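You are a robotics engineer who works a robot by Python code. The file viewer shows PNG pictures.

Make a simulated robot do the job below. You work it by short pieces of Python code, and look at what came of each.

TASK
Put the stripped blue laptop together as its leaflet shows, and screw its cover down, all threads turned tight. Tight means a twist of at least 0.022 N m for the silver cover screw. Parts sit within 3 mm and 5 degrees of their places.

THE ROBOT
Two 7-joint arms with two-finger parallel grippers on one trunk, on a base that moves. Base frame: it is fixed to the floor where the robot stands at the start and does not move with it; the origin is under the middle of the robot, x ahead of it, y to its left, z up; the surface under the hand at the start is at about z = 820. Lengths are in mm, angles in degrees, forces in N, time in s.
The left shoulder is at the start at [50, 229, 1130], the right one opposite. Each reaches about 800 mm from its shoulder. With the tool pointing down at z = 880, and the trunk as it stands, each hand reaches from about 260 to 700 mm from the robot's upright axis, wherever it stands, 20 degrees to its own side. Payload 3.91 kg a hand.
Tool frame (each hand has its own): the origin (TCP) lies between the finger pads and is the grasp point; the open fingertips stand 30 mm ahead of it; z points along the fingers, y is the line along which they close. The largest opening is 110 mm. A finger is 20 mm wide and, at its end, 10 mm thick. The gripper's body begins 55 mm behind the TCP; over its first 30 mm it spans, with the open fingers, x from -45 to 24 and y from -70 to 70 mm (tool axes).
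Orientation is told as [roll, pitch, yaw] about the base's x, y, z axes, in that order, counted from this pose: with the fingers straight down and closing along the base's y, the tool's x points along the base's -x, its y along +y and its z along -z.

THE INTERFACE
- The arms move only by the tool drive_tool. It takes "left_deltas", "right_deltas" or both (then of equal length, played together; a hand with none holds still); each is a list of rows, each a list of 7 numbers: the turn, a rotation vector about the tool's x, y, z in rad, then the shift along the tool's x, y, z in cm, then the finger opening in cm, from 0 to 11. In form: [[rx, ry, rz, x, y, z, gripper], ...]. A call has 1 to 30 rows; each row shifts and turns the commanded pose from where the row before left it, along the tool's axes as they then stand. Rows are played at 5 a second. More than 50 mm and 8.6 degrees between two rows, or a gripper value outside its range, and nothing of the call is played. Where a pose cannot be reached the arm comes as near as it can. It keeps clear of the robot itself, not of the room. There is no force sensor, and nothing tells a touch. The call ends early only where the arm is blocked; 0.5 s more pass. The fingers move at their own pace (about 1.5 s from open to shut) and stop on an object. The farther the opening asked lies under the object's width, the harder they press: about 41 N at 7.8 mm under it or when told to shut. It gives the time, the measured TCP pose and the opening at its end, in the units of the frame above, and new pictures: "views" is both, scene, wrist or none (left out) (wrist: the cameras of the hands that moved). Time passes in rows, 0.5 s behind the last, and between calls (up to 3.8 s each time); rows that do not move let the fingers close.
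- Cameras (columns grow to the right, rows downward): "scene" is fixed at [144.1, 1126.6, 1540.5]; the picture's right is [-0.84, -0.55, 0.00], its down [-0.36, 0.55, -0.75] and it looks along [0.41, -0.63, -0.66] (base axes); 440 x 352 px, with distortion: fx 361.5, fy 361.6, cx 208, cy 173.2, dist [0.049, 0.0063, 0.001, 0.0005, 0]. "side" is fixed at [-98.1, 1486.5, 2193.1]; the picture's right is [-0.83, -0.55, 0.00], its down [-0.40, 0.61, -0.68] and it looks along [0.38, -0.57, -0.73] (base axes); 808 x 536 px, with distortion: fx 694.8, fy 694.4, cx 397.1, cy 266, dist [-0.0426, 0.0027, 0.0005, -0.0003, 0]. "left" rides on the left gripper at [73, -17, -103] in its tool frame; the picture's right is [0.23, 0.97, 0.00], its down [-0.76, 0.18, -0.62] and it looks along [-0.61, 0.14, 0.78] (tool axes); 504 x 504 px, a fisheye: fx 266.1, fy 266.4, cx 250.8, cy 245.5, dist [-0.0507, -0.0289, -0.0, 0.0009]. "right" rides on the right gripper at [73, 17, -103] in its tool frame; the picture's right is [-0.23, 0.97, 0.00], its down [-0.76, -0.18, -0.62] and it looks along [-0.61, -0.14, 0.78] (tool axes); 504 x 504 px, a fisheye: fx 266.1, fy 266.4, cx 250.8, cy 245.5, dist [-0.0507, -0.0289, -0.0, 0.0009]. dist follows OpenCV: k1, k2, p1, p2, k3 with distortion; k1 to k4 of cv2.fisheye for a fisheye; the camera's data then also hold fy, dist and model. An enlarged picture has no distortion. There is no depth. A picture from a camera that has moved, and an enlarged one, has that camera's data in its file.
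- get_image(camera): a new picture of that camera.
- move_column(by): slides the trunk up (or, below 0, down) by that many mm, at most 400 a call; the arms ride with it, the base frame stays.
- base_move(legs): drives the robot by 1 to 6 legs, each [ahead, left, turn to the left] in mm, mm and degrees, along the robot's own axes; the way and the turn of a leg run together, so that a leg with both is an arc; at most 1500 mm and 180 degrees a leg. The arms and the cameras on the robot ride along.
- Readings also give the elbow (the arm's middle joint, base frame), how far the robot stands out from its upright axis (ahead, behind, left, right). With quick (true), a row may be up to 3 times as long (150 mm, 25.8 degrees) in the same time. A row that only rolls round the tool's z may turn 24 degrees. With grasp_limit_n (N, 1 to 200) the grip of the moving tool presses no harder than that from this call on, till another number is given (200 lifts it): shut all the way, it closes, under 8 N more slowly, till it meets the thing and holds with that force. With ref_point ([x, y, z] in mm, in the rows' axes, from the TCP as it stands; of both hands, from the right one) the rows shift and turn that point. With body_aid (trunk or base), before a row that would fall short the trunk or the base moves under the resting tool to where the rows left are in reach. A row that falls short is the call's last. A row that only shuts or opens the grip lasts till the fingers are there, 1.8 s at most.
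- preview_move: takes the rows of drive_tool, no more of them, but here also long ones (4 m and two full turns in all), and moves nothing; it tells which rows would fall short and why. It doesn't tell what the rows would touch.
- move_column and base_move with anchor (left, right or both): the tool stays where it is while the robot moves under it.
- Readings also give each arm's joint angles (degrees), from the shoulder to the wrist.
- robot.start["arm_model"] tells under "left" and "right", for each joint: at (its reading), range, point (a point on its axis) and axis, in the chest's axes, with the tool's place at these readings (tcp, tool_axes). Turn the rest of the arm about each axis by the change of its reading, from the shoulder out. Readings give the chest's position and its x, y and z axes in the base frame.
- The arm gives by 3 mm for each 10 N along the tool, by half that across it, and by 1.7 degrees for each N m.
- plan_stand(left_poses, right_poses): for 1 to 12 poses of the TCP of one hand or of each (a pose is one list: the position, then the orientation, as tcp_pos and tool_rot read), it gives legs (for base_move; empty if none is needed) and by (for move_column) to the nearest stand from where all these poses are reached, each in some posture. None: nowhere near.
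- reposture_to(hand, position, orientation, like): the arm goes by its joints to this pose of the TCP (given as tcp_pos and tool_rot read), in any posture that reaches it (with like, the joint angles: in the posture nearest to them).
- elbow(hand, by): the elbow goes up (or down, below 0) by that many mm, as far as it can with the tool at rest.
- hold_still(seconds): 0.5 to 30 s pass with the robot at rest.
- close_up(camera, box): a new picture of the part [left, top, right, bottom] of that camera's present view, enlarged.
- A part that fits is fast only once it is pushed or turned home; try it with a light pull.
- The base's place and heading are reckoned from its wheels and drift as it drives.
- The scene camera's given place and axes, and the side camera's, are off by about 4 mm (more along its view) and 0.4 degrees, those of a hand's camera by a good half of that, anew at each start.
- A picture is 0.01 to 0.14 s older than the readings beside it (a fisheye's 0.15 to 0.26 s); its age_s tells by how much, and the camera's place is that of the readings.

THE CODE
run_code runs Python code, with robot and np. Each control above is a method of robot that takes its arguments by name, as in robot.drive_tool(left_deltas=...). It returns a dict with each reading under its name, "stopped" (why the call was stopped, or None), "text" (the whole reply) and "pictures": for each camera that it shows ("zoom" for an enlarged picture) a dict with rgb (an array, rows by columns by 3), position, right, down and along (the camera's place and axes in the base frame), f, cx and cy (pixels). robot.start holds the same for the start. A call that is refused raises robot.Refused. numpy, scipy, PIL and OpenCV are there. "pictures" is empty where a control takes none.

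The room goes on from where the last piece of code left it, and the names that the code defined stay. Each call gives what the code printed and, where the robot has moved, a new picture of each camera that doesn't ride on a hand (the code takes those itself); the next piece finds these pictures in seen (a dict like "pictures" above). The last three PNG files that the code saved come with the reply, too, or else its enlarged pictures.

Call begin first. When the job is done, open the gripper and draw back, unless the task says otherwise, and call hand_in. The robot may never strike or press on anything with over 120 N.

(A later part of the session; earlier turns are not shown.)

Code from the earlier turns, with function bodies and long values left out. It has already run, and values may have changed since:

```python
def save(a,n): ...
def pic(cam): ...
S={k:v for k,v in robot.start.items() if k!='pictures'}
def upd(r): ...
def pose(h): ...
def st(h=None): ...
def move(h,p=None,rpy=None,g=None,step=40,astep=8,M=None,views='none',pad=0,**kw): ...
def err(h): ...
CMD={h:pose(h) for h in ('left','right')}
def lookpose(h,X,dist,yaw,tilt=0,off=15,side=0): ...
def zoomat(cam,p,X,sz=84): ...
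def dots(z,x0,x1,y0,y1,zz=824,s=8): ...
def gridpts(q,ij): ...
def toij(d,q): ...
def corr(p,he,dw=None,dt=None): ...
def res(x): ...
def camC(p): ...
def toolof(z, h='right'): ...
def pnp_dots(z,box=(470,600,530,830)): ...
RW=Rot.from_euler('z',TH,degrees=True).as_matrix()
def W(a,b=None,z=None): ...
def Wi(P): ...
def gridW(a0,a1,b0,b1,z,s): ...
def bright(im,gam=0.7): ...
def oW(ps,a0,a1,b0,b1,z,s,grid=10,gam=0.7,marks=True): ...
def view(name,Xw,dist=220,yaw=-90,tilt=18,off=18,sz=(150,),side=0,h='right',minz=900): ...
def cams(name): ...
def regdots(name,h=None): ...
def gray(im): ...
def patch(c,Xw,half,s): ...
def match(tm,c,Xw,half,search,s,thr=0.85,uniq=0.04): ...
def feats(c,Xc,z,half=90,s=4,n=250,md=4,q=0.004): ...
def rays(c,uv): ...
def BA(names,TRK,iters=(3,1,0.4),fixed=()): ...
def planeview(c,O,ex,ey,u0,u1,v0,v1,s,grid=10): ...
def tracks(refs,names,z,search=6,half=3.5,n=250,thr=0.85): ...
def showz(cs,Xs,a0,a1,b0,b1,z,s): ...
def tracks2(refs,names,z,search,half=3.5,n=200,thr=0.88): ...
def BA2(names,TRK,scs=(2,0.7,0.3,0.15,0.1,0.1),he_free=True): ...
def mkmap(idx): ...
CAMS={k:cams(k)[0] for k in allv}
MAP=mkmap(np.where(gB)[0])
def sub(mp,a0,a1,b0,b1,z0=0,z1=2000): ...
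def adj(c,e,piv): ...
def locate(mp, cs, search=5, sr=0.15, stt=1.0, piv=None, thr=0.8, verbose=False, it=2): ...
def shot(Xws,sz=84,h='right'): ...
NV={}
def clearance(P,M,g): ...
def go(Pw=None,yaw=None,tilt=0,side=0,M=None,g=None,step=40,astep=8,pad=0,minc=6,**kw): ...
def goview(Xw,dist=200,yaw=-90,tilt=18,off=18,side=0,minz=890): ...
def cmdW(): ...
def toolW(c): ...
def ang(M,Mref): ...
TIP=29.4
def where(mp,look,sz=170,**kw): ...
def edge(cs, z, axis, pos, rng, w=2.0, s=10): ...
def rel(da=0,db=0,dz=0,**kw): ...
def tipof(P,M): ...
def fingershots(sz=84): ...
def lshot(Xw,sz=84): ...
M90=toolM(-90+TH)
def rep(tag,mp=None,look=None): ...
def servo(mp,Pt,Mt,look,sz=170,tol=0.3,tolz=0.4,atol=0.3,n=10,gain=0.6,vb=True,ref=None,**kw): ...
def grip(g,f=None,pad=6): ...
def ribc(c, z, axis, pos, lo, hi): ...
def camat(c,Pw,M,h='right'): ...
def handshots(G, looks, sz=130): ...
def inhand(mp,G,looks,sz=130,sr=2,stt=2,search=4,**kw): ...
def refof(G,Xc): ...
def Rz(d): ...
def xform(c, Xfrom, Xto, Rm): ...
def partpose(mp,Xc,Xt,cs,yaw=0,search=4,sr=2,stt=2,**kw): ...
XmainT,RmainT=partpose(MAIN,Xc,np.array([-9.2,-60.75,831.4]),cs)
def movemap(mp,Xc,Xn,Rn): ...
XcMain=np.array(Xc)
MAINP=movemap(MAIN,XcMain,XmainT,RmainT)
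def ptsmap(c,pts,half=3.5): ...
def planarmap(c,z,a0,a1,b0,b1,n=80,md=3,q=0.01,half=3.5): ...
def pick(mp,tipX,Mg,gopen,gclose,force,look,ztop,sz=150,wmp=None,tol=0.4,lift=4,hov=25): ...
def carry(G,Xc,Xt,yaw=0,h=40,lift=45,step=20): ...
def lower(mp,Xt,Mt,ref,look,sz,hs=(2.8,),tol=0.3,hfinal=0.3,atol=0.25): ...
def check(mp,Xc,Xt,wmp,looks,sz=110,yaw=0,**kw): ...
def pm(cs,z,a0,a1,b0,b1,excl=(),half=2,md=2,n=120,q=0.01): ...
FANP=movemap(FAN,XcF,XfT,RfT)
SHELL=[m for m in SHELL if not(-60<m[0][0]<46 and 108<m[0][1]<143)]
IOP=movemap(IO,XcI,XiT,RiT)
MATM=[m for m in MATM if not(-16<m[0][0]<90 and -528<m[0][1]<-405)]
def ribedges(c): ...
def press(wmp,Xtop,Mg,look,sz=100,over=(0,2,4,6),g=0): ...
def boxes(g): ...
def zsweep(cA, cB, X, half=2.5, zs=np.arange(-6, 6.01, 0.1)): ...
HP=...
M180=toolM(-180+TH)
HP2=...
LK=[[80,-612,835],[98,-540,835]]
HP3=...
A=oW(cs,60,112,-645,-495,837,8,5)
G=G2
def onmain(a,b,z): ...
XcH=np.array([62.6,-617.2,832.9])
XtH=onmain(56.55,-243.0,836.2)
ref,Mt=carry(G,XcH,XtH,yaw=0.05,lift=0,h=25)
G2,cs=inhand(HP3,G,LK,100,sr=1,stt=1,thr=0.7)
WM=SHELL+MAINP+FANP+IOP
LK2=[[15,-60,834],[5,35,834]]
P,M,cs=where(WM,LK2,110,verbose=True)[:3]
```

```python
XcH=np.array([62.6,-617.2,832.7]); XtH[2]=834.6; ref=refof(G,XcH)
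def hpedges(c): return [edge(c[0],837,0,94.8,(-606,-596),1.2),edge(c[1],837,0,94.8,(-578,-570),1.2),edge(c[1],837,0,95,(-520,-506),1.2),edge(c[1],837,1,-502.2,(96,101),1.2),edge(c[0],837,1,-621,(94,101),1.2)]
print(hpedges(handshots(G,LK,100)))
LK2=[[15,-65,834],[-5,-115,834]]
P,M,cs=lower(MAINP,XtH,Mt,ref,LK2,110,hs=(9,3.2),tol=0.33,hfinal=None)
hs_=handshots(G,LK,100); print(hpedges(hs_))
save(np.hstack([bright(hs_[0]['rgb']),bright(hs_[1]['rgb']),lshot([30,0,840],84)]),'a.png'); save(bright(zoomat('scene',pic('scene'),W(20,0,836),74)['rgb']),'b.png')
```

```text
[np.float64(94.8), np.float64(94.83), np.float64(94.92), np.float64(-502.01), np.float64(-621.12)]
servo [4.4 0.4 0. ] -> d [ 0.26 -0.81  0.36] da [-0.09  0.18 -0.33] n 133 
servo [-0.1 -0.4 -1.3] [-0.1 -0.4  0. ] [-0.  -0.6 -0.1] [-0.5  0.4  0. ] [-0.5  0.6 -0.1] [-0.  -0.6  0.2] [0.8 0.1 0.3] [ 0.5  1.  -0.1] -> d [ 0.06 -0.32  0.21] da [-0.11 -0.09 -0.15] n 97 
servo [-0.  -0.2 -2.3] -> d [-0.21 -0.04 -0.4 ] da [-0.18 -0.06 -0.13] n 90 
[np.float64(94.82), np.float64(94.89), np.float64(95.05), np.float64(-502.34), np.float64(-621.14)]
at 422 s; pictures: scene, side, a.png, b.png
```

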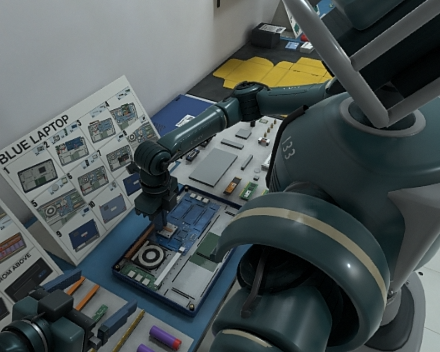

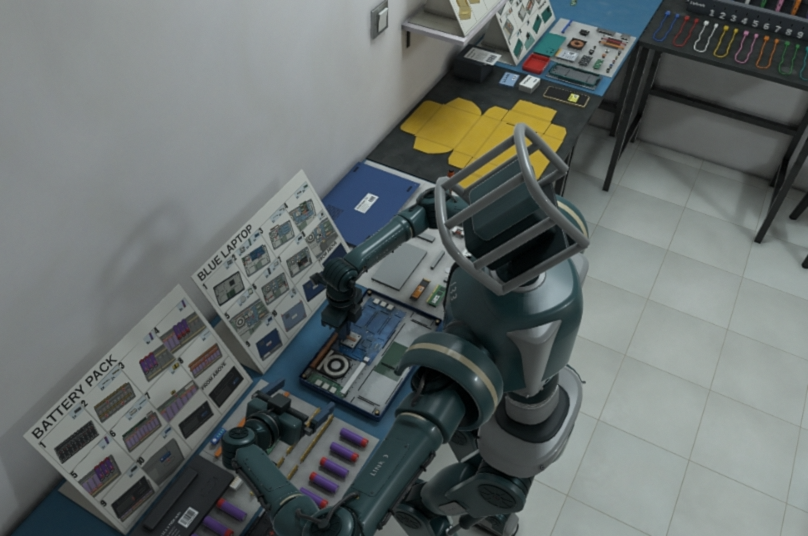

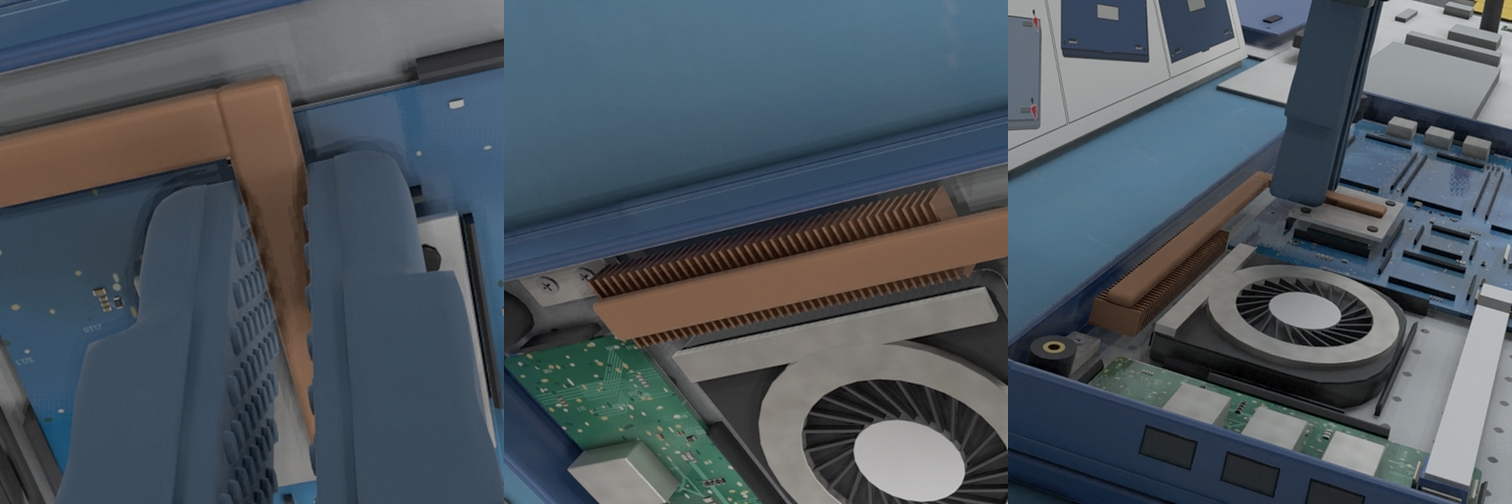

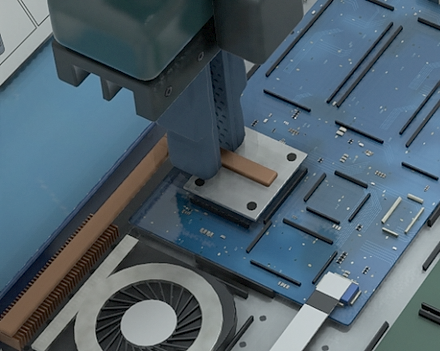

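```python
def seat(mp,Xt,Mt,ref,look,sz,P,M,extra=1.2):
    h=(P+RW.T@M@ref-Xt)[2]; zs=[]
    rel(dz=-(h-0.8),step=1.2,pad=3)
    for i in range(3):
        P,M,cs,k=where(mp,look,sz); o=P+RW.T@M@ref-Xt; zs.append(o.round(2))
        if i==2 or o[2]<0.05: break
        rel(dz=-0.8 if i==0 else -extra,pad=3)
    print('seat',*zs,ang(M,Mt).round(2)); return P,M,cs
P,M,cs=seat(MAINP,XtH,Mt,ref,LK2,110,P,M)
print(hpedges(handshots(G,LK,100)))
save(np.hstack([lshot([30,0,840],84),np.pad(bright(zoomat('scene',pic('scene'),W(20,0,836),74)['rgb']),((0,153),(0,0),(0,0)))]),'b.png')
```

```text
seat [0.2  0.06 0.26] [0.18 0.12 0.41] [-0.08 -0.26 -0.42] [0.13 0.06 0.13]
[np.float64(94.84), np.float64(94.94), np.float64(95.15), np.float64(-502.64), np.float64(-621.14)]
at 425 s; pictures: scene, side, b.png
```

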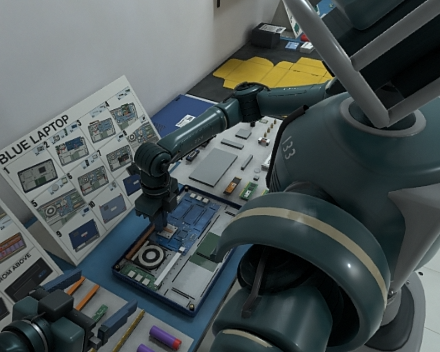

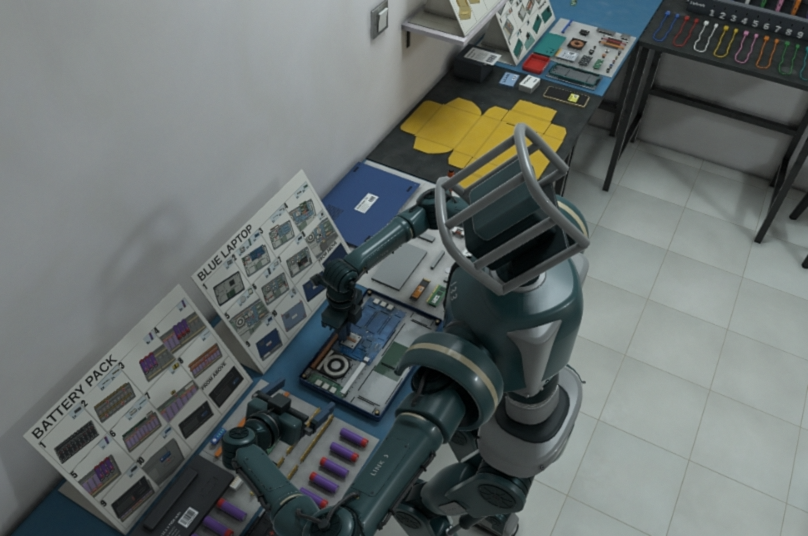

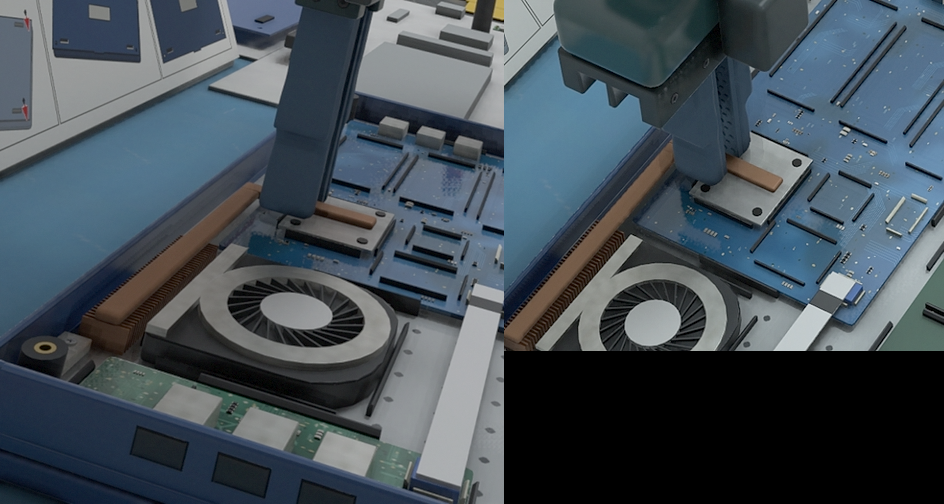

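```python
rel(dz=0.7,pad=1); grip(14); rel(dz=45,step=6)
go([0,-20,930],-90,g=40)
goview([15,10,835],210,tilt=14,off=18); move('right',pad=2)
XhT,RhT,cs=check(HP,XcH,XtH,MAINP,[[15,-10,836],[45,70,836],[-10,-60,833]],sz=90,sr=0.7,thr=0.6)
A=oW(cs[:2],-15,65,-40,115,836.2,7,10); save(A,'a.png')
MAINP=[m for m in MAINP if not(-8<m[0][0]<48 and -35<m[0][1]<12)]
go([-80,-200,950],-90)
goview([-100,-240,834],220,tilt=15,off=18); move('right',pad=2)
NV['ram'],n,e=locate(MATM,shot([[-56,-240,834],[-102,-243,834],[-154,-238,834]],[110,100,100]),verbose=True); st('right')
save(oW(NV['ram'],-175,-38,-285,-195,833.7,7,10),'b.png')
```

```text
locate n 44 of 50 med 0.065 e [ 0.05  0.06  0.14 -0.32 -0.61 -0.45]
part at [ 13.3  -11.1  834.31] off [-0.09 -0.06 -0.29] ang [-0.24  0.07  0.07] n 11
locate n 154 of 166 med 0.029 e [ 0.01  0.07 -0.    0.01 -1.04 -0.72]
right [454.4, 422.3, 933.9] [0.1, 15.0, -85.8] open 39.9 J [68.0, 83.4, -85.5, 135.8, -94.5, 68.1, -40.8] elb [278.5, 140.9, 1176.3]
t 436.9 base [152.2, 668.5, 2.6] chest [150.5, 667.4, 1194.2] out [405.0, 295.0, 596.0, 597.0]
at 437 s; pictures: scene, side, a.png, b.png
```

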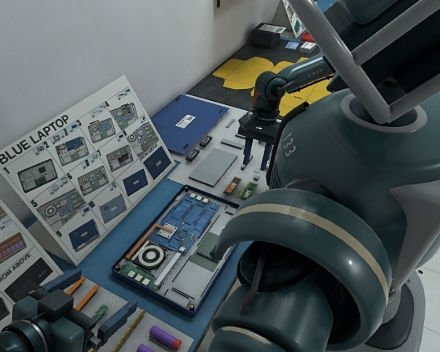

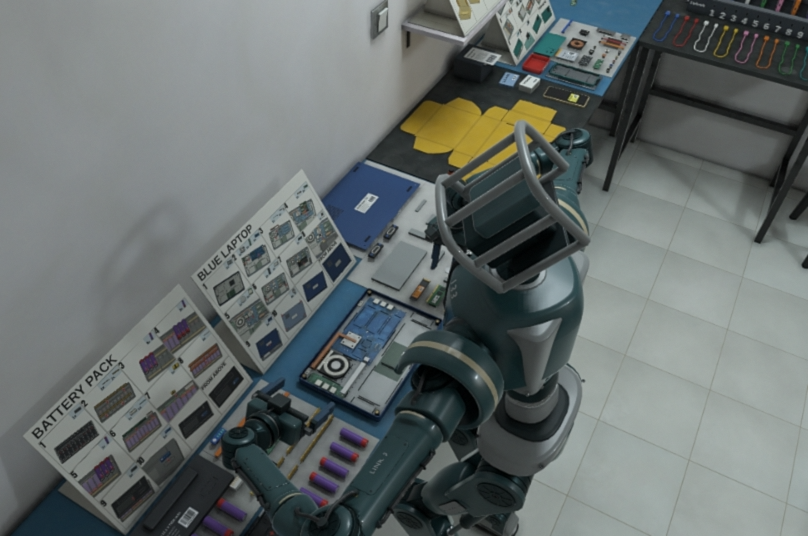

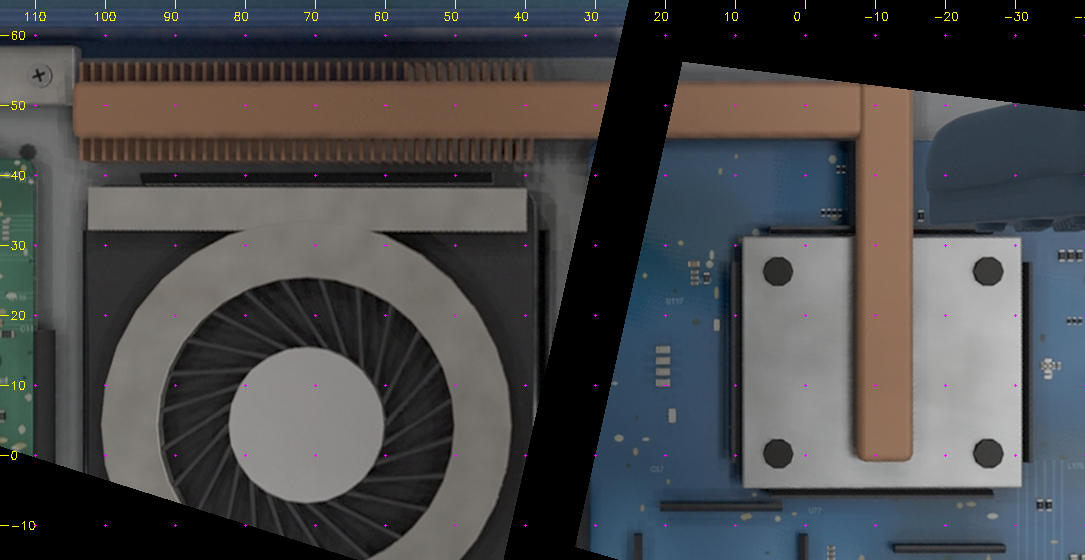

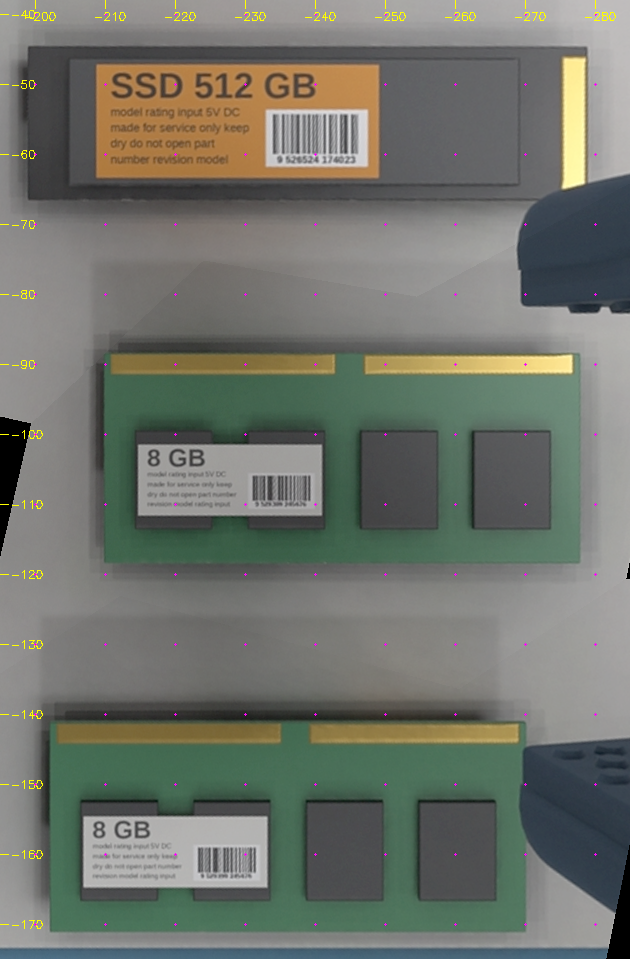

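```python
def medz(a0,a1,b0,b1): z=[m[0][2] for m in sub(MAP,a0,a1,b0,b1)]; return round(float(np.median(z)),2),len(z)
zS,zR1,zR2=medz(-63,-48,-248,-209),medz(-111,-102,-240,-215),medz(-164,-155,-232,-207); print(zS,zR1,zR2,medz(-92,-87,-279,-209))
rv=NV['ram']
print('ssd',edge(rv[0],833.5,0,-44.5,(-215,-202),1),edge(rv[0],833.5,0,-44.5,(-272,-255),1),edge(rv[0],833.5,0,-66.5,(-215,-202),1),edge(rv[0],833.5,0,-66.5,(-265,-250),1),edge(rv[0],833.5,1,-199,(-65,-57),1),edge(rv[0],833.5,1,-278.8,(-60,-47),1))
for c,a0,b0 in[(rv[1],-88.4,-209.8),(rv[2],-141,-202.1)]:
    print('ram',[edge(c,833.6,0,a0-30,(b0-x-12,b0-x),1) for x in(2,52)],edge(c,833.6,0,a0,(b0-36,b0-34),0.6),edge(c,833.6,1,b0,(a0-28,a0-19),1),edge(c,833.6,1,b0-68,(a0-29,a0-20),1))
SSD=pm(rv[0],zS[0],-62,-48,-247.5,-210,n=70)+ptsmap(rv[0],[[-47.2,-249,zS[0]],[-63.3,-249,zS[0]],[-47.2,-208.7,zS[0]],[-63.3,-208.7,zS[0]]],2)
def rammap(c,a0,b0,z):
    return pm(c,z,a0-22,a0-14.5,b0-30,b0-6,n=60)+ptsmap(c,[[a0-3,b0-33,833.65],[a0-3,b0-37.2,833.65],[a0-3,b0-1.5,833.65],[a0-3,b0-66.5,833.65]],1.5)
RAM1=rammap(rv[1],-88.4,-209.8,zR1[0]); RAM2=rammap(rv[2],-141,-202.1,zR2[0]); print(len(SSD),len(RAM1),len(RAM2))
go([-103,-244,915],-90,g=38)
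G=pick(RAM1,[-103.4,-243.8,831.1],M90,38,24,10,[-103,-228,834],835.2,sz=110,wmp=RAM1+RAM2+SSD)
G,cs=inhand(RAM1,G,[-103,-232,834],100,sr=0.5,stt=0.7)
save(np.hstack([bright(cs[0]['rgb']),oW(cs,-131,-75,-266,-200,833.6,9,10)]),'a.png')
```

```text
(835.36, 69) (835.37, 18) (835.45, 6) (833.73, 7)
ssd -44.48 -44.5 -66.47 -66.61 -198.87 -278.53
ram [np.float64(-118.41), np.float64(-118.46)] -88.5 -209.8 -277.87
ram [np.float64(-171.12), np.float64(-171.14)] -140.89 -202.15 -270.09
53 20 21
servo [ 4.1  0.8 -0.5] -> d [ 0.08 -0.23 -0.44] da [ 0.08  0.11 -0.11] n 20 
servo [-1.  -0.7  1.1] -> d [-0.53  0.52  0.94] da [ 0.1   0.05 -0.18] n 18 
servo [-0.4  0.8  0.5] [-0.5  0.8  0.4] [-0.1 -0.3 -0.1] -> d [-0.15 -0.02  0.06] da [ 0.09  0.06 -0.15] n 17 
grip 29.6
in hand: tip [-103.43 -244.03  831.08] ang [ 0.01  0.14 -0.25] n 18 open 29.6
at 451 s; pictures: scene, side, a.png
```

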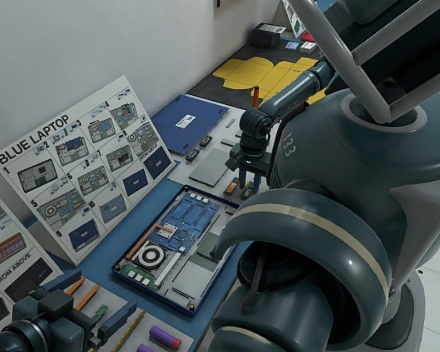

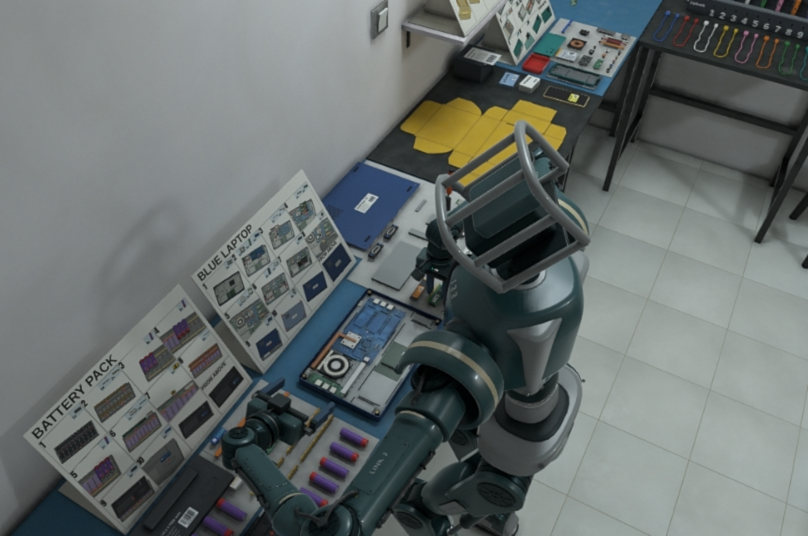

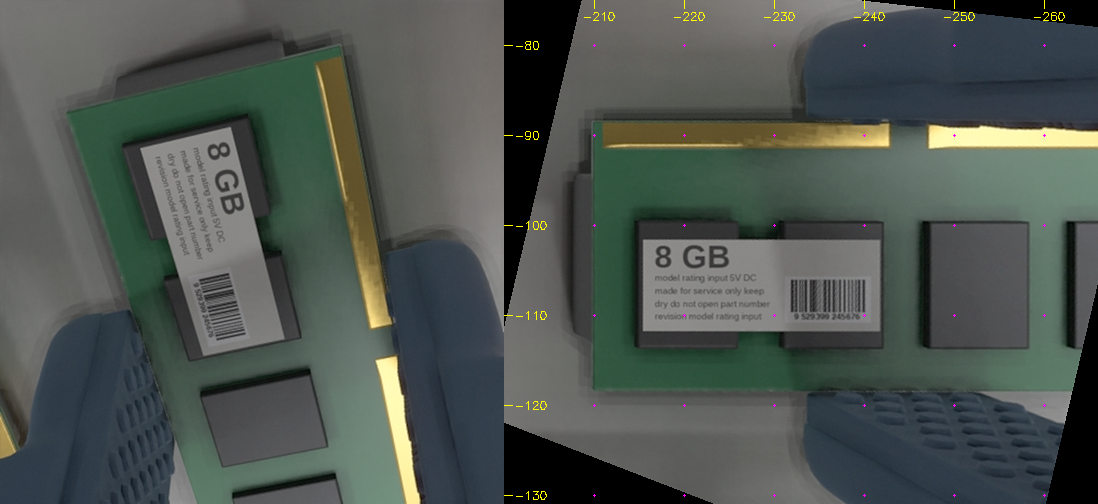

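```python
def drop_in(pmap,G,Xc,Xt,hrel,LKh,LKw,wmp,gopen,yaw=0.07,szw=110,tol=0.27,Mfix=None):
    ref,Mt=carry(G,Xc,Xt,yaw=yaw,lift=35,h=22)
    G,cs=inhand(pmap,G,LKh,100,sr=0.3,stt=0.5); ref=refof(G,Xc); Mt=Rz(yaw)@G[1]
    P,M,cs,k=where(wmp,LKw,szw); h=(P+RW.T@M@ref)[2]-Xt[2]
    servo(wmp,Xt+[0,0,h],Mt,LKw,szw,tol=0.9,tolz=2,atol=0.4,ref=ref)
    rel(dz=hrel+2-h,step=5,pad=3)
    P,M,cs=servo(wmp,Xt+[0,0,hrel],Mt,LKw,szw,tol=tol,tolz=0.45,ref=ref,atol=0.3,n=16)
    o=P+RW.T@M@ref-Xt; print('tip',tipof(P,M).round(2))
    G2,c2=inhand(pmap,G,LKh,100,sr=0.3,stt=0.5)
    assert np.abs(o[:2]).max()<0.36 and np.abs(tipof(*G2)-tipof(*G)).max()<0.4,o
    grip(gopen); rel(dz=30,step=6,pad=4)
XcR1=np.array([-103.45,-243.83,832.6]); XtR1=onmain(66.4,-323.1,834.2); print(XtR1)
drop_in(RAM1,G,XcR1,XtR1,3.7,[-103,-232,834],[[-20,-45,833],[20,-45,833]],MAINP,35)
Xn,Rn,cs=check(RAM1,XcR1,XtR1,MAINP,[[23,-80,834],[-20,-50,833]],sz=110,sr=1)
save(np.hstack([oW(cs[0],0,50,-135,-50,834,10,10)[:500],lshot([23,-90,835],84)[:500]]),'a.png')
```

```text
[ 23.336 -91.141 833.034]
in hand: tip [-103.44 -244.04  831.06] ang [ 0.    0.06 -0.03] n 18 open 29.6
servo [ 2.7 -0.3  0. ] -> d [ 0.61 -0.45 -0.28] da [ 0.2   0.07 -0.37] n 54 
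servo [ 0.9 -0.6 -1.9] [ 0.3  0.3 -1.2] -> d [ 0.25  0.22 -0.22] da [-0.22 -0.14  0.15] n 47 
tip [ 23.09 -91.56 835.41]
in hand: tip [-103.45 -244.04  831.07] ang [-0.01  0.03 -0.02] n 18 open 29.6
locate n 47 of 53 med 0.043 e [-0.13  0.02  0.05  0.73 -1.3  -0.62]
part at [ 23.39 -91.16 833.26] off [ 0.06 -0.02  0.23] ang [ 0.14 -0.5   0.43] n 20
at 463 s; pictures: scene, side, a.png
```

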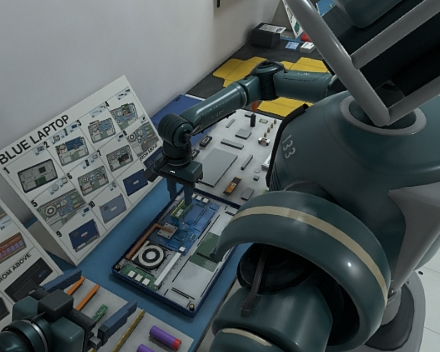

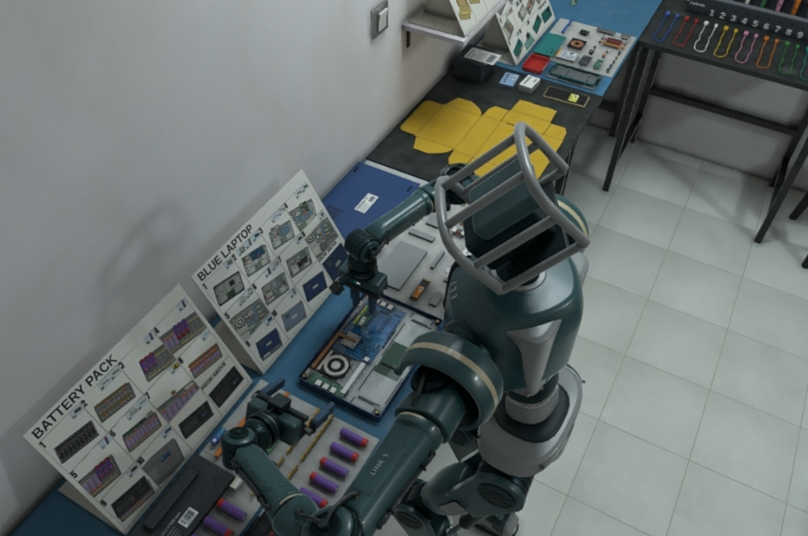

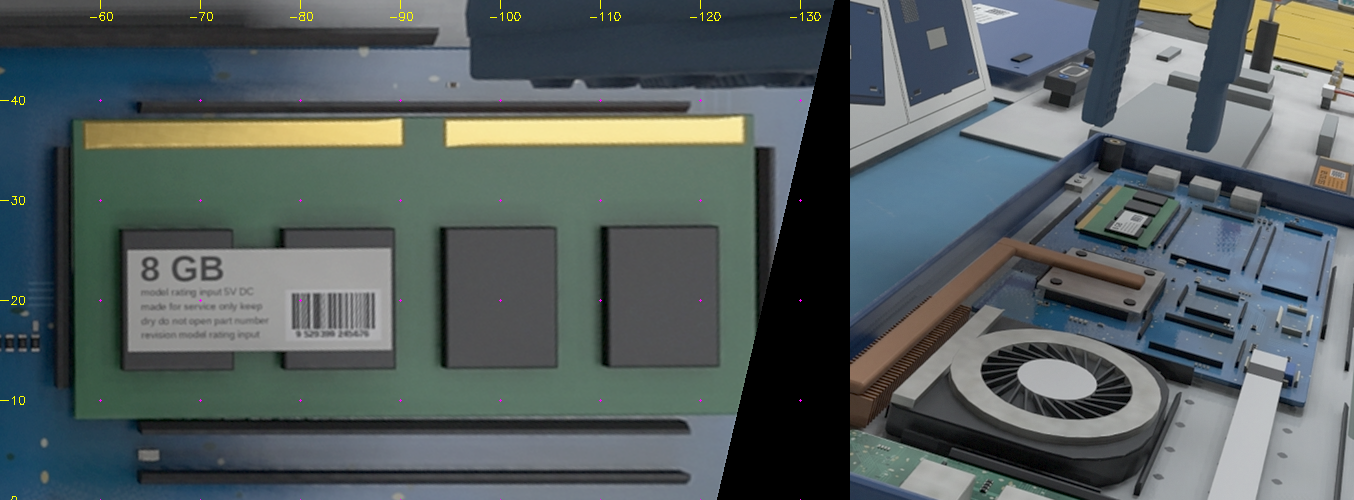

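```python
RAM1P=movemap(RAM1,XcR1,Xn,Rn)
MAINP=[m for m in MAINP if not(6<m[0][0]<41 and -127<m[0][1]<-55)]
go([-60,-150,910],step=30); go([-156,-236,915],-90,g=38); st('right')
G=pick(RAM2,[-156.0,-236.1,831.1],M90,38,24,10,[-156,-220,834],835.2,sz=110,wmp=RAM2)
G,cs=inhand(RAM2,G,[-156,-224,834],100,sr=0.5,stt=0.7)
assert abs(tipof(*G)[2]-831.1)<0.7
XcR2=np.array([-156.05,-236.12,832.6]); XtR2=onmain(29.3,-323.1,834.2); print(XtR2)
drop_in(RAM2,G,XcR2,XtR2,3.9,[-156,-224,834],[[-40,-45,833],[0,-40,833]],MAINP,33.6)
Xn,Rn,cs=check(RAM2,XcR2,XtR2,MAINP,[[-14,-85,834],[-20,-40,833]],sz=110,sr=1)
save(np.hstack([oW(cs[0],-37,13,-135,-50,834,10,10)[:500],lshot([-14,-90,835],84)[:500]]),'a.png')
```

```text
Traceback (most recent call last):
  File "code61", line 4, in <module>
    go([-60,-150,910],step=30); go([-156,-236,915],-90,g=38); st('right')
                                ~~^^^^^^^^^^^^^^^^^^^^^^^^^^
  File "code27", line 21, in go
    t=robot.preview_move(right_deltas=mkrows(p0,M0,P,M1,GR['right'],45,8)[:30])['text']; assert t.startswith('every'),t
                                                                                                ~~~~~~~~~~~~^^^^^^^^^
AssertionError: right hand would fall short: row 3 (row 3: joint 4 at its end (1 is at the shoulder); short by 27.0 mm and 0.0 degrees; the last pose is in reach with the trunk moved by 50.0 mm; with body_aid the robot looks for a place from which the rows are in reach)
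at 464 s; pictures: scene, side
```

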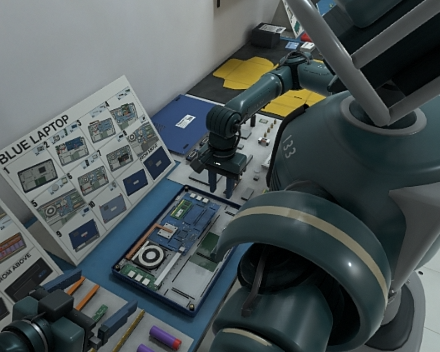

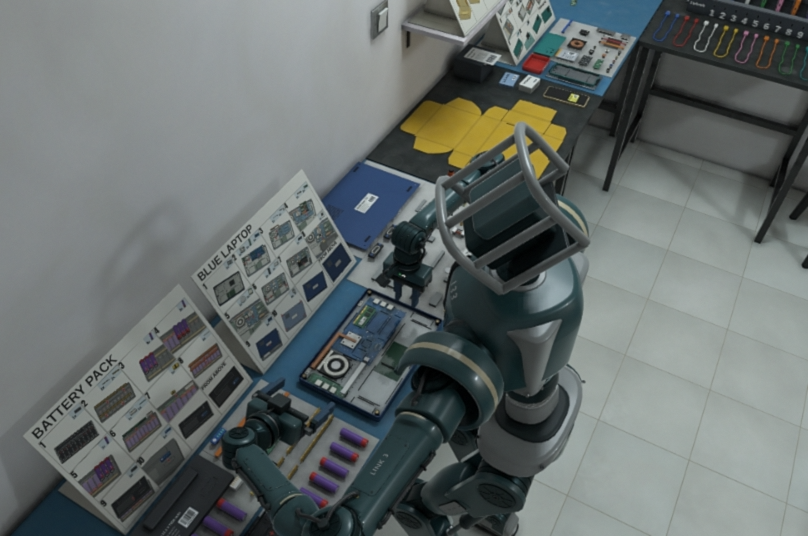

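```python
def column(by):
    z0={h:S[h+'_tcp_pos'][2] for h in CMD}; upd(robot.move_column(by=by)); upd(robot.hold_still(seconds=0.5))
    for h in CMD: CMD[h]=pose(h)
    print(S['chest position'],S['trunk travel left (down, up)'])
column(70)
go([-156,-236,900],-90,g=38); st('right')
G=pick(RAM2,[-156.0,-236.1,831.1],M90,38,24,10,[-156,-220,834],835.2,sz=110,wmp=RAM2)
G,cs=inhand(RAM2,G,[-156,-224,834],100,sr=0.5,stt=0.7)
assert abs(tipof(*G)[2]-831.1)<0.7
XcR2=np.array([-156.05,-236.12,832.6]); XtR2=onmain(29.3,-323.1,834.2); print(XtR2)
drop_in(RAM2,G,XcR2,XtR2,3.9,[-156,-224,834],[[-40,-45,833],[0,-40,833]],MAINP,33.6)
Xn,Rn,cs=check(RAM2,XcR2,XtR2,MAINP,[[-14,-85,834],[-20,-40,833]],sz=110,sr=1)
save(np.hstack([oW(cs[0],-37,13,-135,-50,834,10,10)[:500],lshot([-14,-90,835],84)[:500]]),'a.png')
```

```text
[151.7, 668.3, 1263.0] [-485.0, 18.0]
right [397.9, 454.8, 901.6] [0.0, -0.1, -85.6] open 38.4 J [55.2, 65.8, -98.5, 138.4, -130.7, 75.8, -12.6] elb [341.2, 175.6, 1176.0]
t 467.7 base [152.2, 668.5, 2.6] chest [151.9, 668.4, 1263.0] out [405.0, 295.0, 596.0, 562.0]
servo [ 1.8  1.7 -0.2] -> d [-0.21  0.49 -0.57] da [ 0.19 -0.01 -0.06] n 18 
servo [-0.8 -0.8  0.4] [-0.2 -0.7  0.5] [-0.8  0.2 -0.7] [ 0.2 -0.1 -0.7] -> d [-0.11 -0.17  0.25] da [-0.3  -0.23 -0.08] n 17 
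servo  -> d [-0.01  0.13 -0.3 ] da [-0.24 -0.27 -0.13] n 17 
grip 29.4
in hand: tip [-156.23 -235.6   831.44] ang [-0.21  0.11 -0.26] n 18 open 29.4
[-13.759 -91.189 833.108]
in hand: tip [-156.25 -235.59  831.45] ang [-0.01  0.06 -0.02] n 17 open 29.4
servo  -> d [0.78 0.06 0.  ] da [ 0.16  0.25 -0.26] n 49 
servo [ 0.9  1.3 -1.8] [ 0.1  0.7 -0.8] [-0.1 -0.8  0.5] [-0.1 -1.   0.3] [0.5 0.6 0.1] [ 0.5  0.7 -0.6] [-0.5  0.2  0.4] [0.2 0.2 0.2] [-0.5 -0.2  0.2] [ 0.  -0.3  0.7] [-0.1 -0.6  0.4] [-0.1 -0.5 -0.5] [ 0.2  1.  -0.5] [ 0.8 -0.   0.7] [-0.6  0.5 -0.3] -> d [-0.13 -0.18 -0.2 ] da [ 0.14 -0.28  0.21] n 41 
tip [-13.83 -90.48 836.05]
in hand: tip [-156.25 -235.58  831.46] ang [-0.    0.05 -0.02] n 17 open 29.4
locate n 62 of 67 med 0.067 e [ 0.    0.09  0.16 -0.19 -0.88 -0.69]
part at [-13.57 -90.96 833.22] off [0.18 0.23 0.12] ang [ 0.18 -0.66  0.28] n 33
at 504 s; pictures: scene, side, a.png
```

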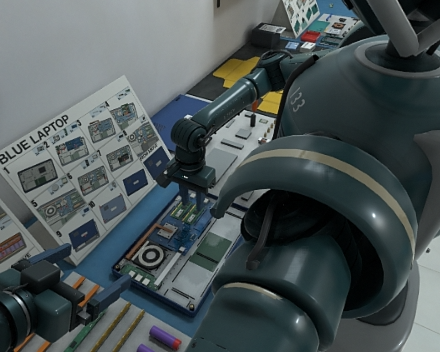

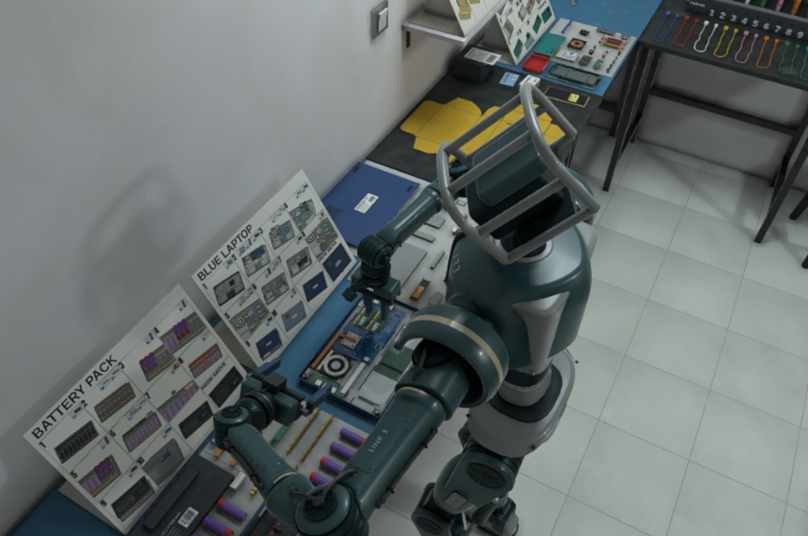

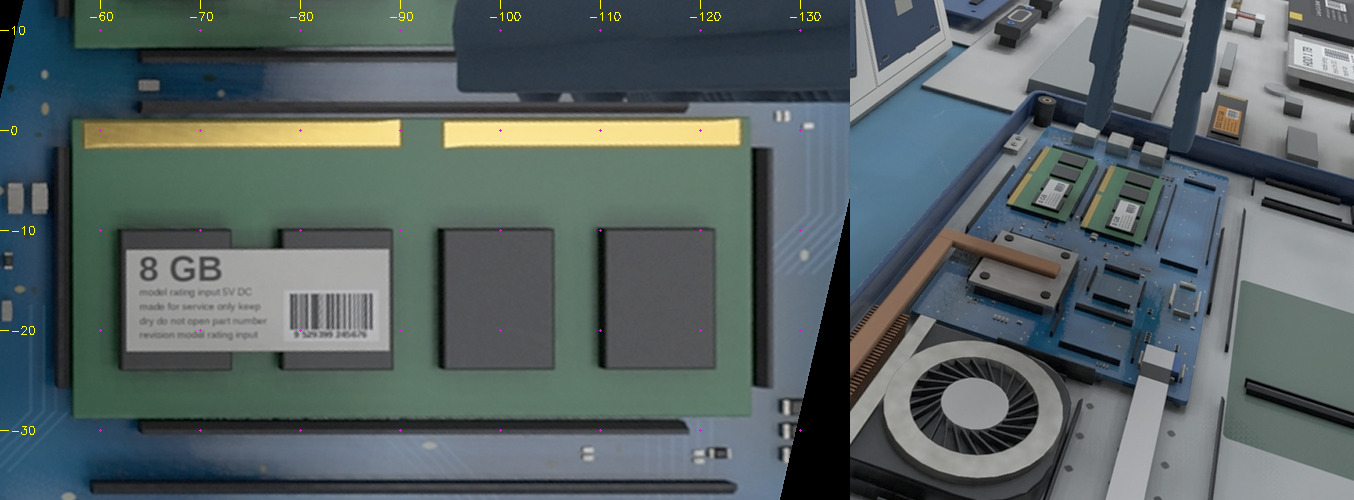

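```python
RAM2P=movemap(RAM2,XcR2,Xn,Rn)
MAINP=[m for m in MAINP if not(-31<m[0][0]<4 and -127<m[0][1]<-55)]
go([-55,-239,910],-90,g=30,step=30)
G=pick(SSD,[-55.52,-238.8,831.1],M90,30,16,10,[-55,-224,835],835.3,sz=100)
G,cs=inhand(SSD,G,[-55,-226,835],100,sr=0.5,stt=0.7)
assert abs(tipof(*G)[2]-831.1)<0.7
XcS=np.array([-55.52,-238.8,832.6]); XtS=onmain(-4.8,-323.05,834.2); print(XtS)
drop_in(SSD,G,XcS,XtS,3.7,[-55,-226,835],[[-45,-30,833],[-10,-40,833]],MAINP,26)
Xn,Rn,cs=check(SSD,XcS,XtS,MAINP,[[-48,-88,834],[-20,-40,833]],sz=120,sr=1)
save(np.hstack([oW(cs[0],-73,-23,-140,-45,834,10,10)[:500],lshot([-48,-90,835],84)[:500]]),'a.png')
```

```text
servo  -> d [ 1.23  1.2  -0.4 ] da [ 0.24 -0.2  -0.01] n 50 
servo [0.4 0.7 0.8] -> d [0.41 0.59 0.64] da [ 0.15 -0.17  0.01] n 50 
servo [ 0.1 -0.  -1.1] [ 0.3  0.2 -0.7] [-0.5  0.4 -0.7] [ 0.7 -0.1  0.1] [-0.1 -0.5 -0.7] [ 0.2  0.6 -0.2] [-0.1  0.4 -0.4] [ 0.3 -0.6  0.6] [ 0.4 -0.5 -0.3] [-0.   0.5 -0.1] -> d [ 0.34 -0.33  0.81] da [ 0.17  0.05 -0.29] n 48 NOT CONVERGED
grip 21.4
in hand: tip [ -55.57 -238.47  830.08] ang [ 0.04  0.09 -0.39] n 45 open 21.4
Traceback (most recent call last):
  File "code63", line 7, in <module>
    assert abs(tipof(*G)[2]-831.1)<0.7
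           ^^^^^^^^^^^^^^^^^^^^^^^^^^^
AssertionError
at 524 s; pictures: scene, side, 1683_zoom.png, 1686_zoom.png, 1690_zoom.png
```

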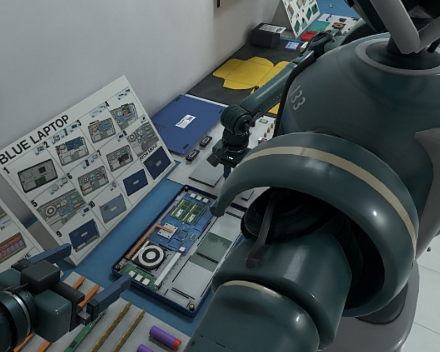

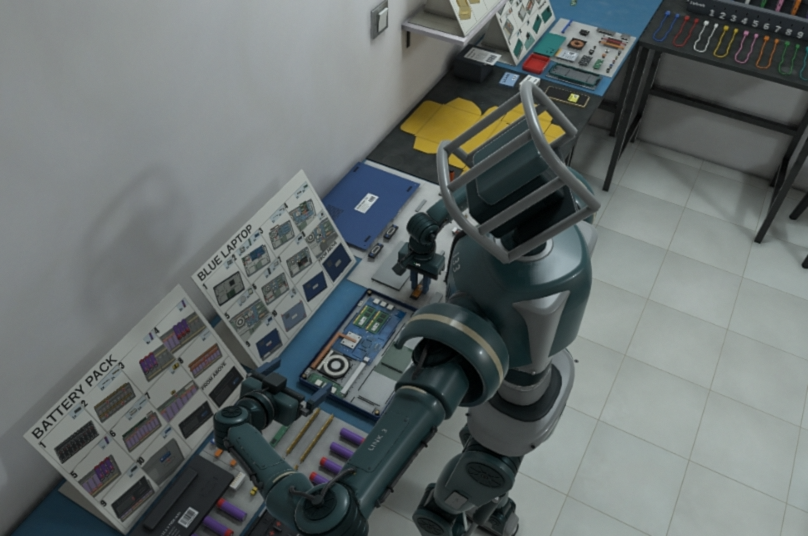

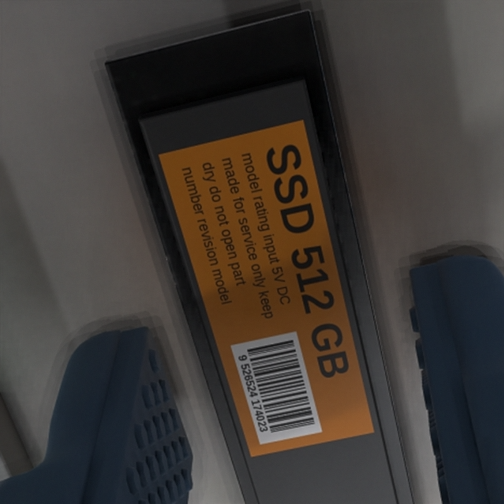

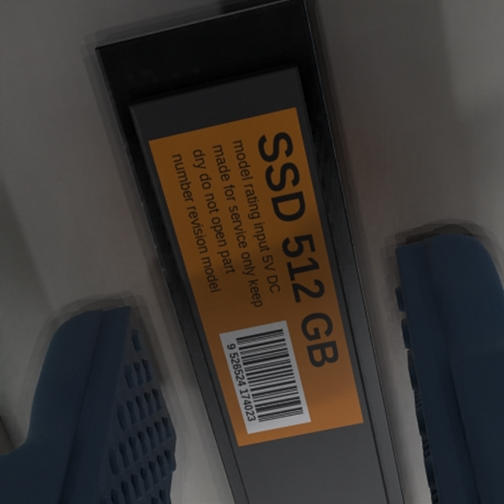

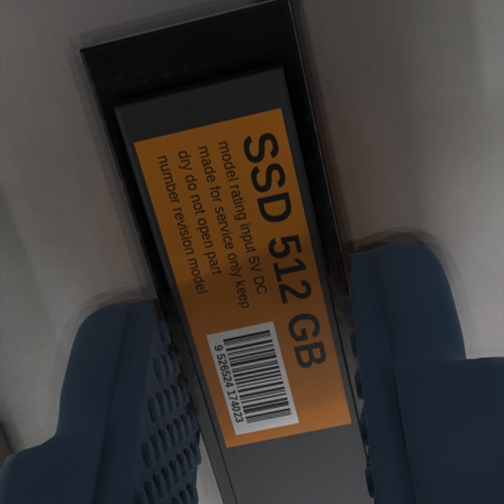

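```python
rel(dz=-4,step=1,pad=3); grip(28)
P,M,cs=servo(SSD,[-55.52,-238.8,832.0],M90,[-55,-224,835],100,tol=0.8,tolz=0.3,atol=0.4,n=14)
print(grip(16,10,pad=10)); G=(P,M); rel(dz=3,step=1,pad=3)
G,cs=inhand(SSD,G,[-55,-226,835],100,sr=0.5,stt=1.5)
save(bright(cs[0]['rgb']),'a.png')
```

```text
servo [-0.  -0.5  1. ] [1.  0.1 1.3] -> d [-0.09  0.29 -0.3 ] da [-0.34 -0.16  0.03] n 46 
21.3
in hand: tip [ -55.54 -239.07  832.27] ang [-0.04  0.07 -0.06] n 46 open 21.3
at 533 s; pictures: scene, side, a.png
```

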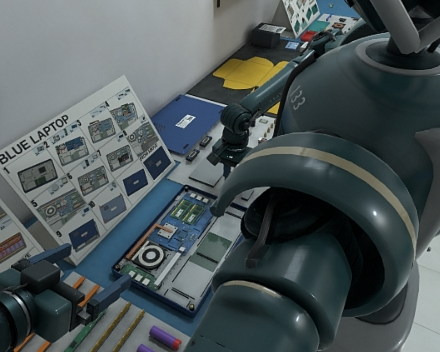

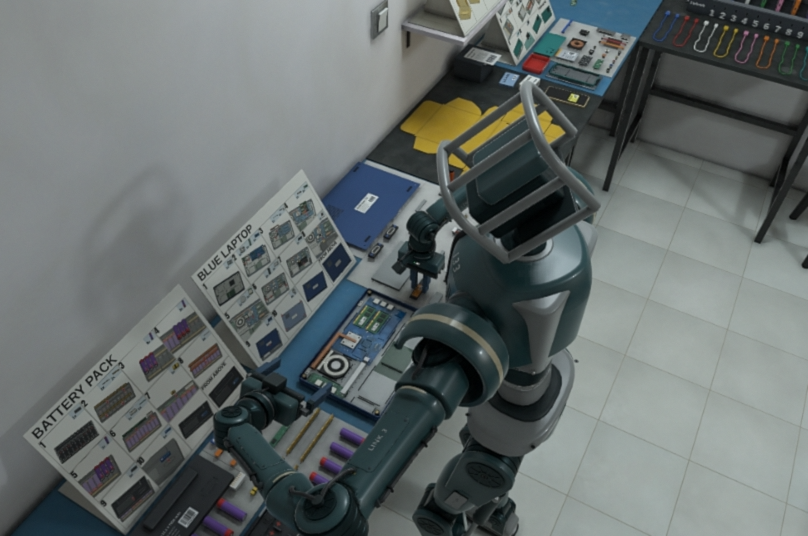

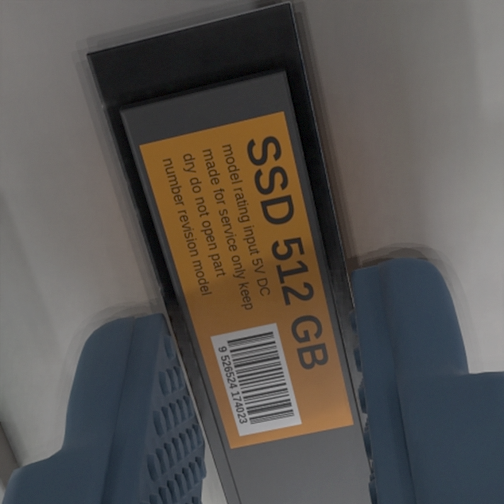

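```python
XcS=np.array([-55.52,-238.8,832.6]); XtS=onmain(-4.8,-323.05,834.2); print(XtS)
drop_in(SSD,G,XcS,XtS,2.6,[-55,-226,835],[[-45,-30,833],[-10,-40,833]],MAINP,26)
Xn,Rn,cs=check(SSD,XcS,XtS,MAINP,[[-48,-88,834],[-20,-40,833]],sz=120,sr=1)
save(np.hstack([oW(cs[0],-73,-23,-140,-45,834,10,10)[:500],lshot([-48,-90,835],84)[:500]]),'a.png')
```

```text
[-47.854 -91.183 833.176]
in hand: tip [ -55.53 -239.06  832.28] ang [ 0.02  0.02 -0.01] n 50 open 21.3
servo [ 0.1  2.1 -0. ] -> d [ 0.4  -0.37 -0.12] da [-0.05  0.12  0.05] n 54 
servo [ 0.3 -0.7 -3.4] [0.8 0.3 0.3] [0.5 0.1 0.1] [-0.3 -0.4  0.2] [-0.3 -0.4  0.2] [ 0.3  0.  -0.9] [-0.3 -0.4 -0.7] [0.6 0.  0.3] [-0.3 -0.5  0.3] [0.2 1.1 0.5] [-0.4 -0.4 -0.6] -> d [ 0.18 -0.1  -0.06] da [-0.07  0.01 -0.  ] n 39 
tip [-48.05 -91.34 835.51]
in hand: tip [ -55.54 -239.05  832.29] ang [ 0.01  0.01 -0.01] n 49 open 21.3
locate n 42 of 43 med 0.029 e [-0.    0.03  0.16 -0.02 -0.22 -0.1 ]
part at [-47.86 -90.96 833.14] off [-0.    0.22 -0.04] ang [-0.16  0.    0.15] n 71
at 554 s; pictures: scene, side, a.png
```

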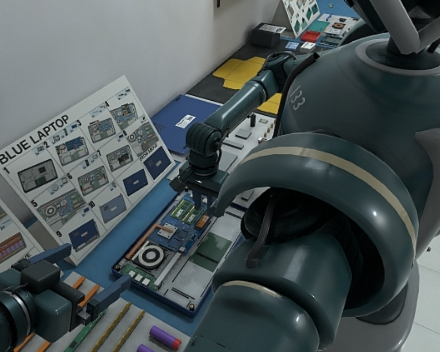

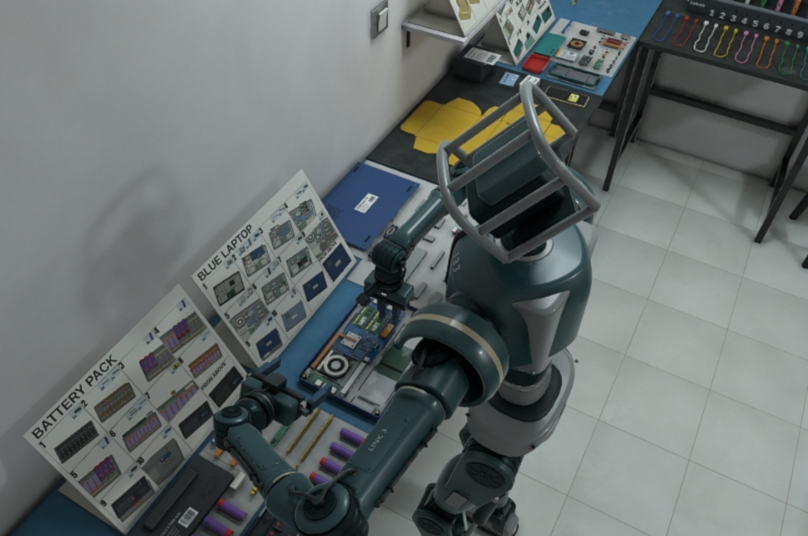

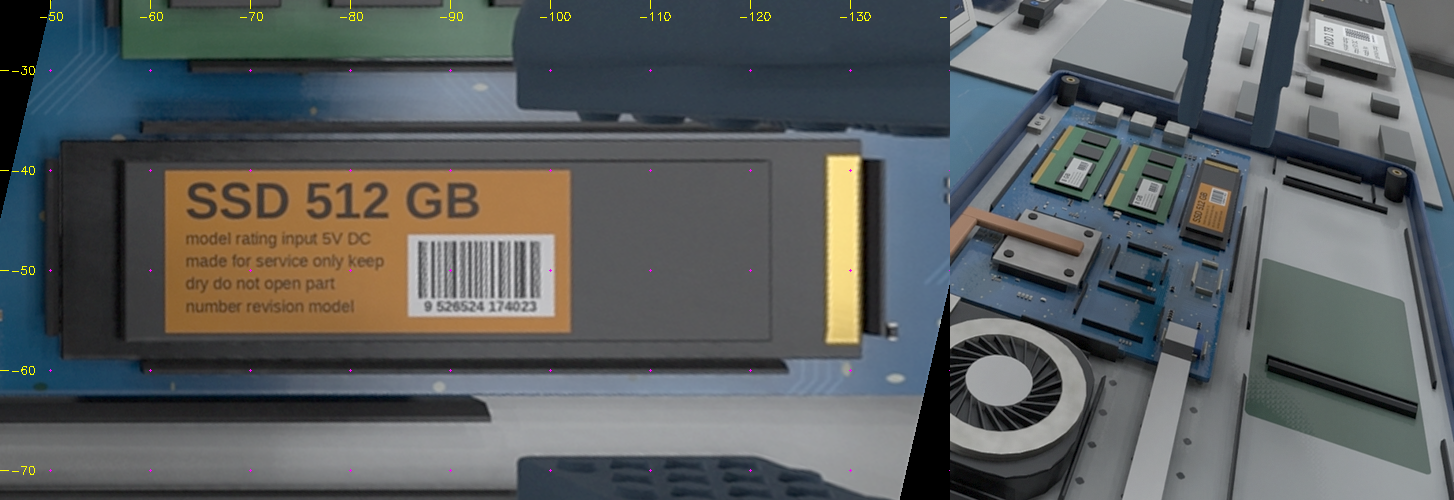

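```python
SSDP=movemap(SSD,XcS,Xn,Rn)
MAINP=[m for m in MAINP if not(-61<m[0][0]<-35 and -133<m[0][1]<-49)]
MATM=[m for m in MATM if not(m[0][0]<-35 and m[0][1]>-283) and not(-58<m[0][0]<-36 and -420<m[0][1]<-298) and not(40<m[0][0]<110 and -640<m[0][1]<-498)]
go([-70,-260,930],-90,g=60,step=30)
goview([-82,-335,826],190,tilt=18,off=18); move('right',pad=2)
NV['coin0'],n,e=locate(MATM,shot([[-82,-335,826],[-120,-395,840]],[84,120]),verbose=True)
goview([-82,-335,826],200,tilt=-22,off=22); move('right',pad=2)
NV['coin1'],n,e=locate(MATM,shot([[-82,-335,826],[-120,-395,840]],[84,120]),verbose=True)
save(np.hstack([oW(NV[k][0],-110,-55,-365,-300,826,10,5) for k in('coin0','coin1')]),'a.png')
go([-60,-400,1030],-90); go([-20,-600,1030],-90)
goview([4,-604,826],310,tilt=5,off=8); move('right',pad=2)
NV['wifi0'],n,e=locate(MATM,shot([[4,-604,826],[-130,-585,840],[-45,-520,840]],[60,100,100]),verbose=True); st('right')
save(np.hstack([oW(NV['wifi0'][0],-25,35,-635,-575,825,9,5),bright(NV['wifi0'][2]['rgb'])[np.clip(np.arange(540),0,503)]]),'b.png')
```

```text
locate n 28 of 28 med 0.014 e [ 0.02  0.04 -0.01  0.75  0.08  0.49]
locate n 49 of 50 med 0.02 e [-0.06  0.01 -0.07  0.06 -0.03  0.1 ]
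locate n 113 of 116 med 0.034 e [-0.02  0.12 -0.05  0.36 -0.16 -0.24]
right [582.0, 54.1, 1028.5] [0.1, 4.9, -85.7] open 60.3 J [71.9, 78.3, -76.6, 58.6, -86.3, 86.0, -112.0] elb [302.3, 144.7, 1247.9]
t 564.8 base [152.2, 668.5, 2.6] chest [151.3, 669.0, 1268.2] out [460.0, 295.0, 596.0, 696.0]
at 565 s; pictures: scene, side, a.png, b.png
```

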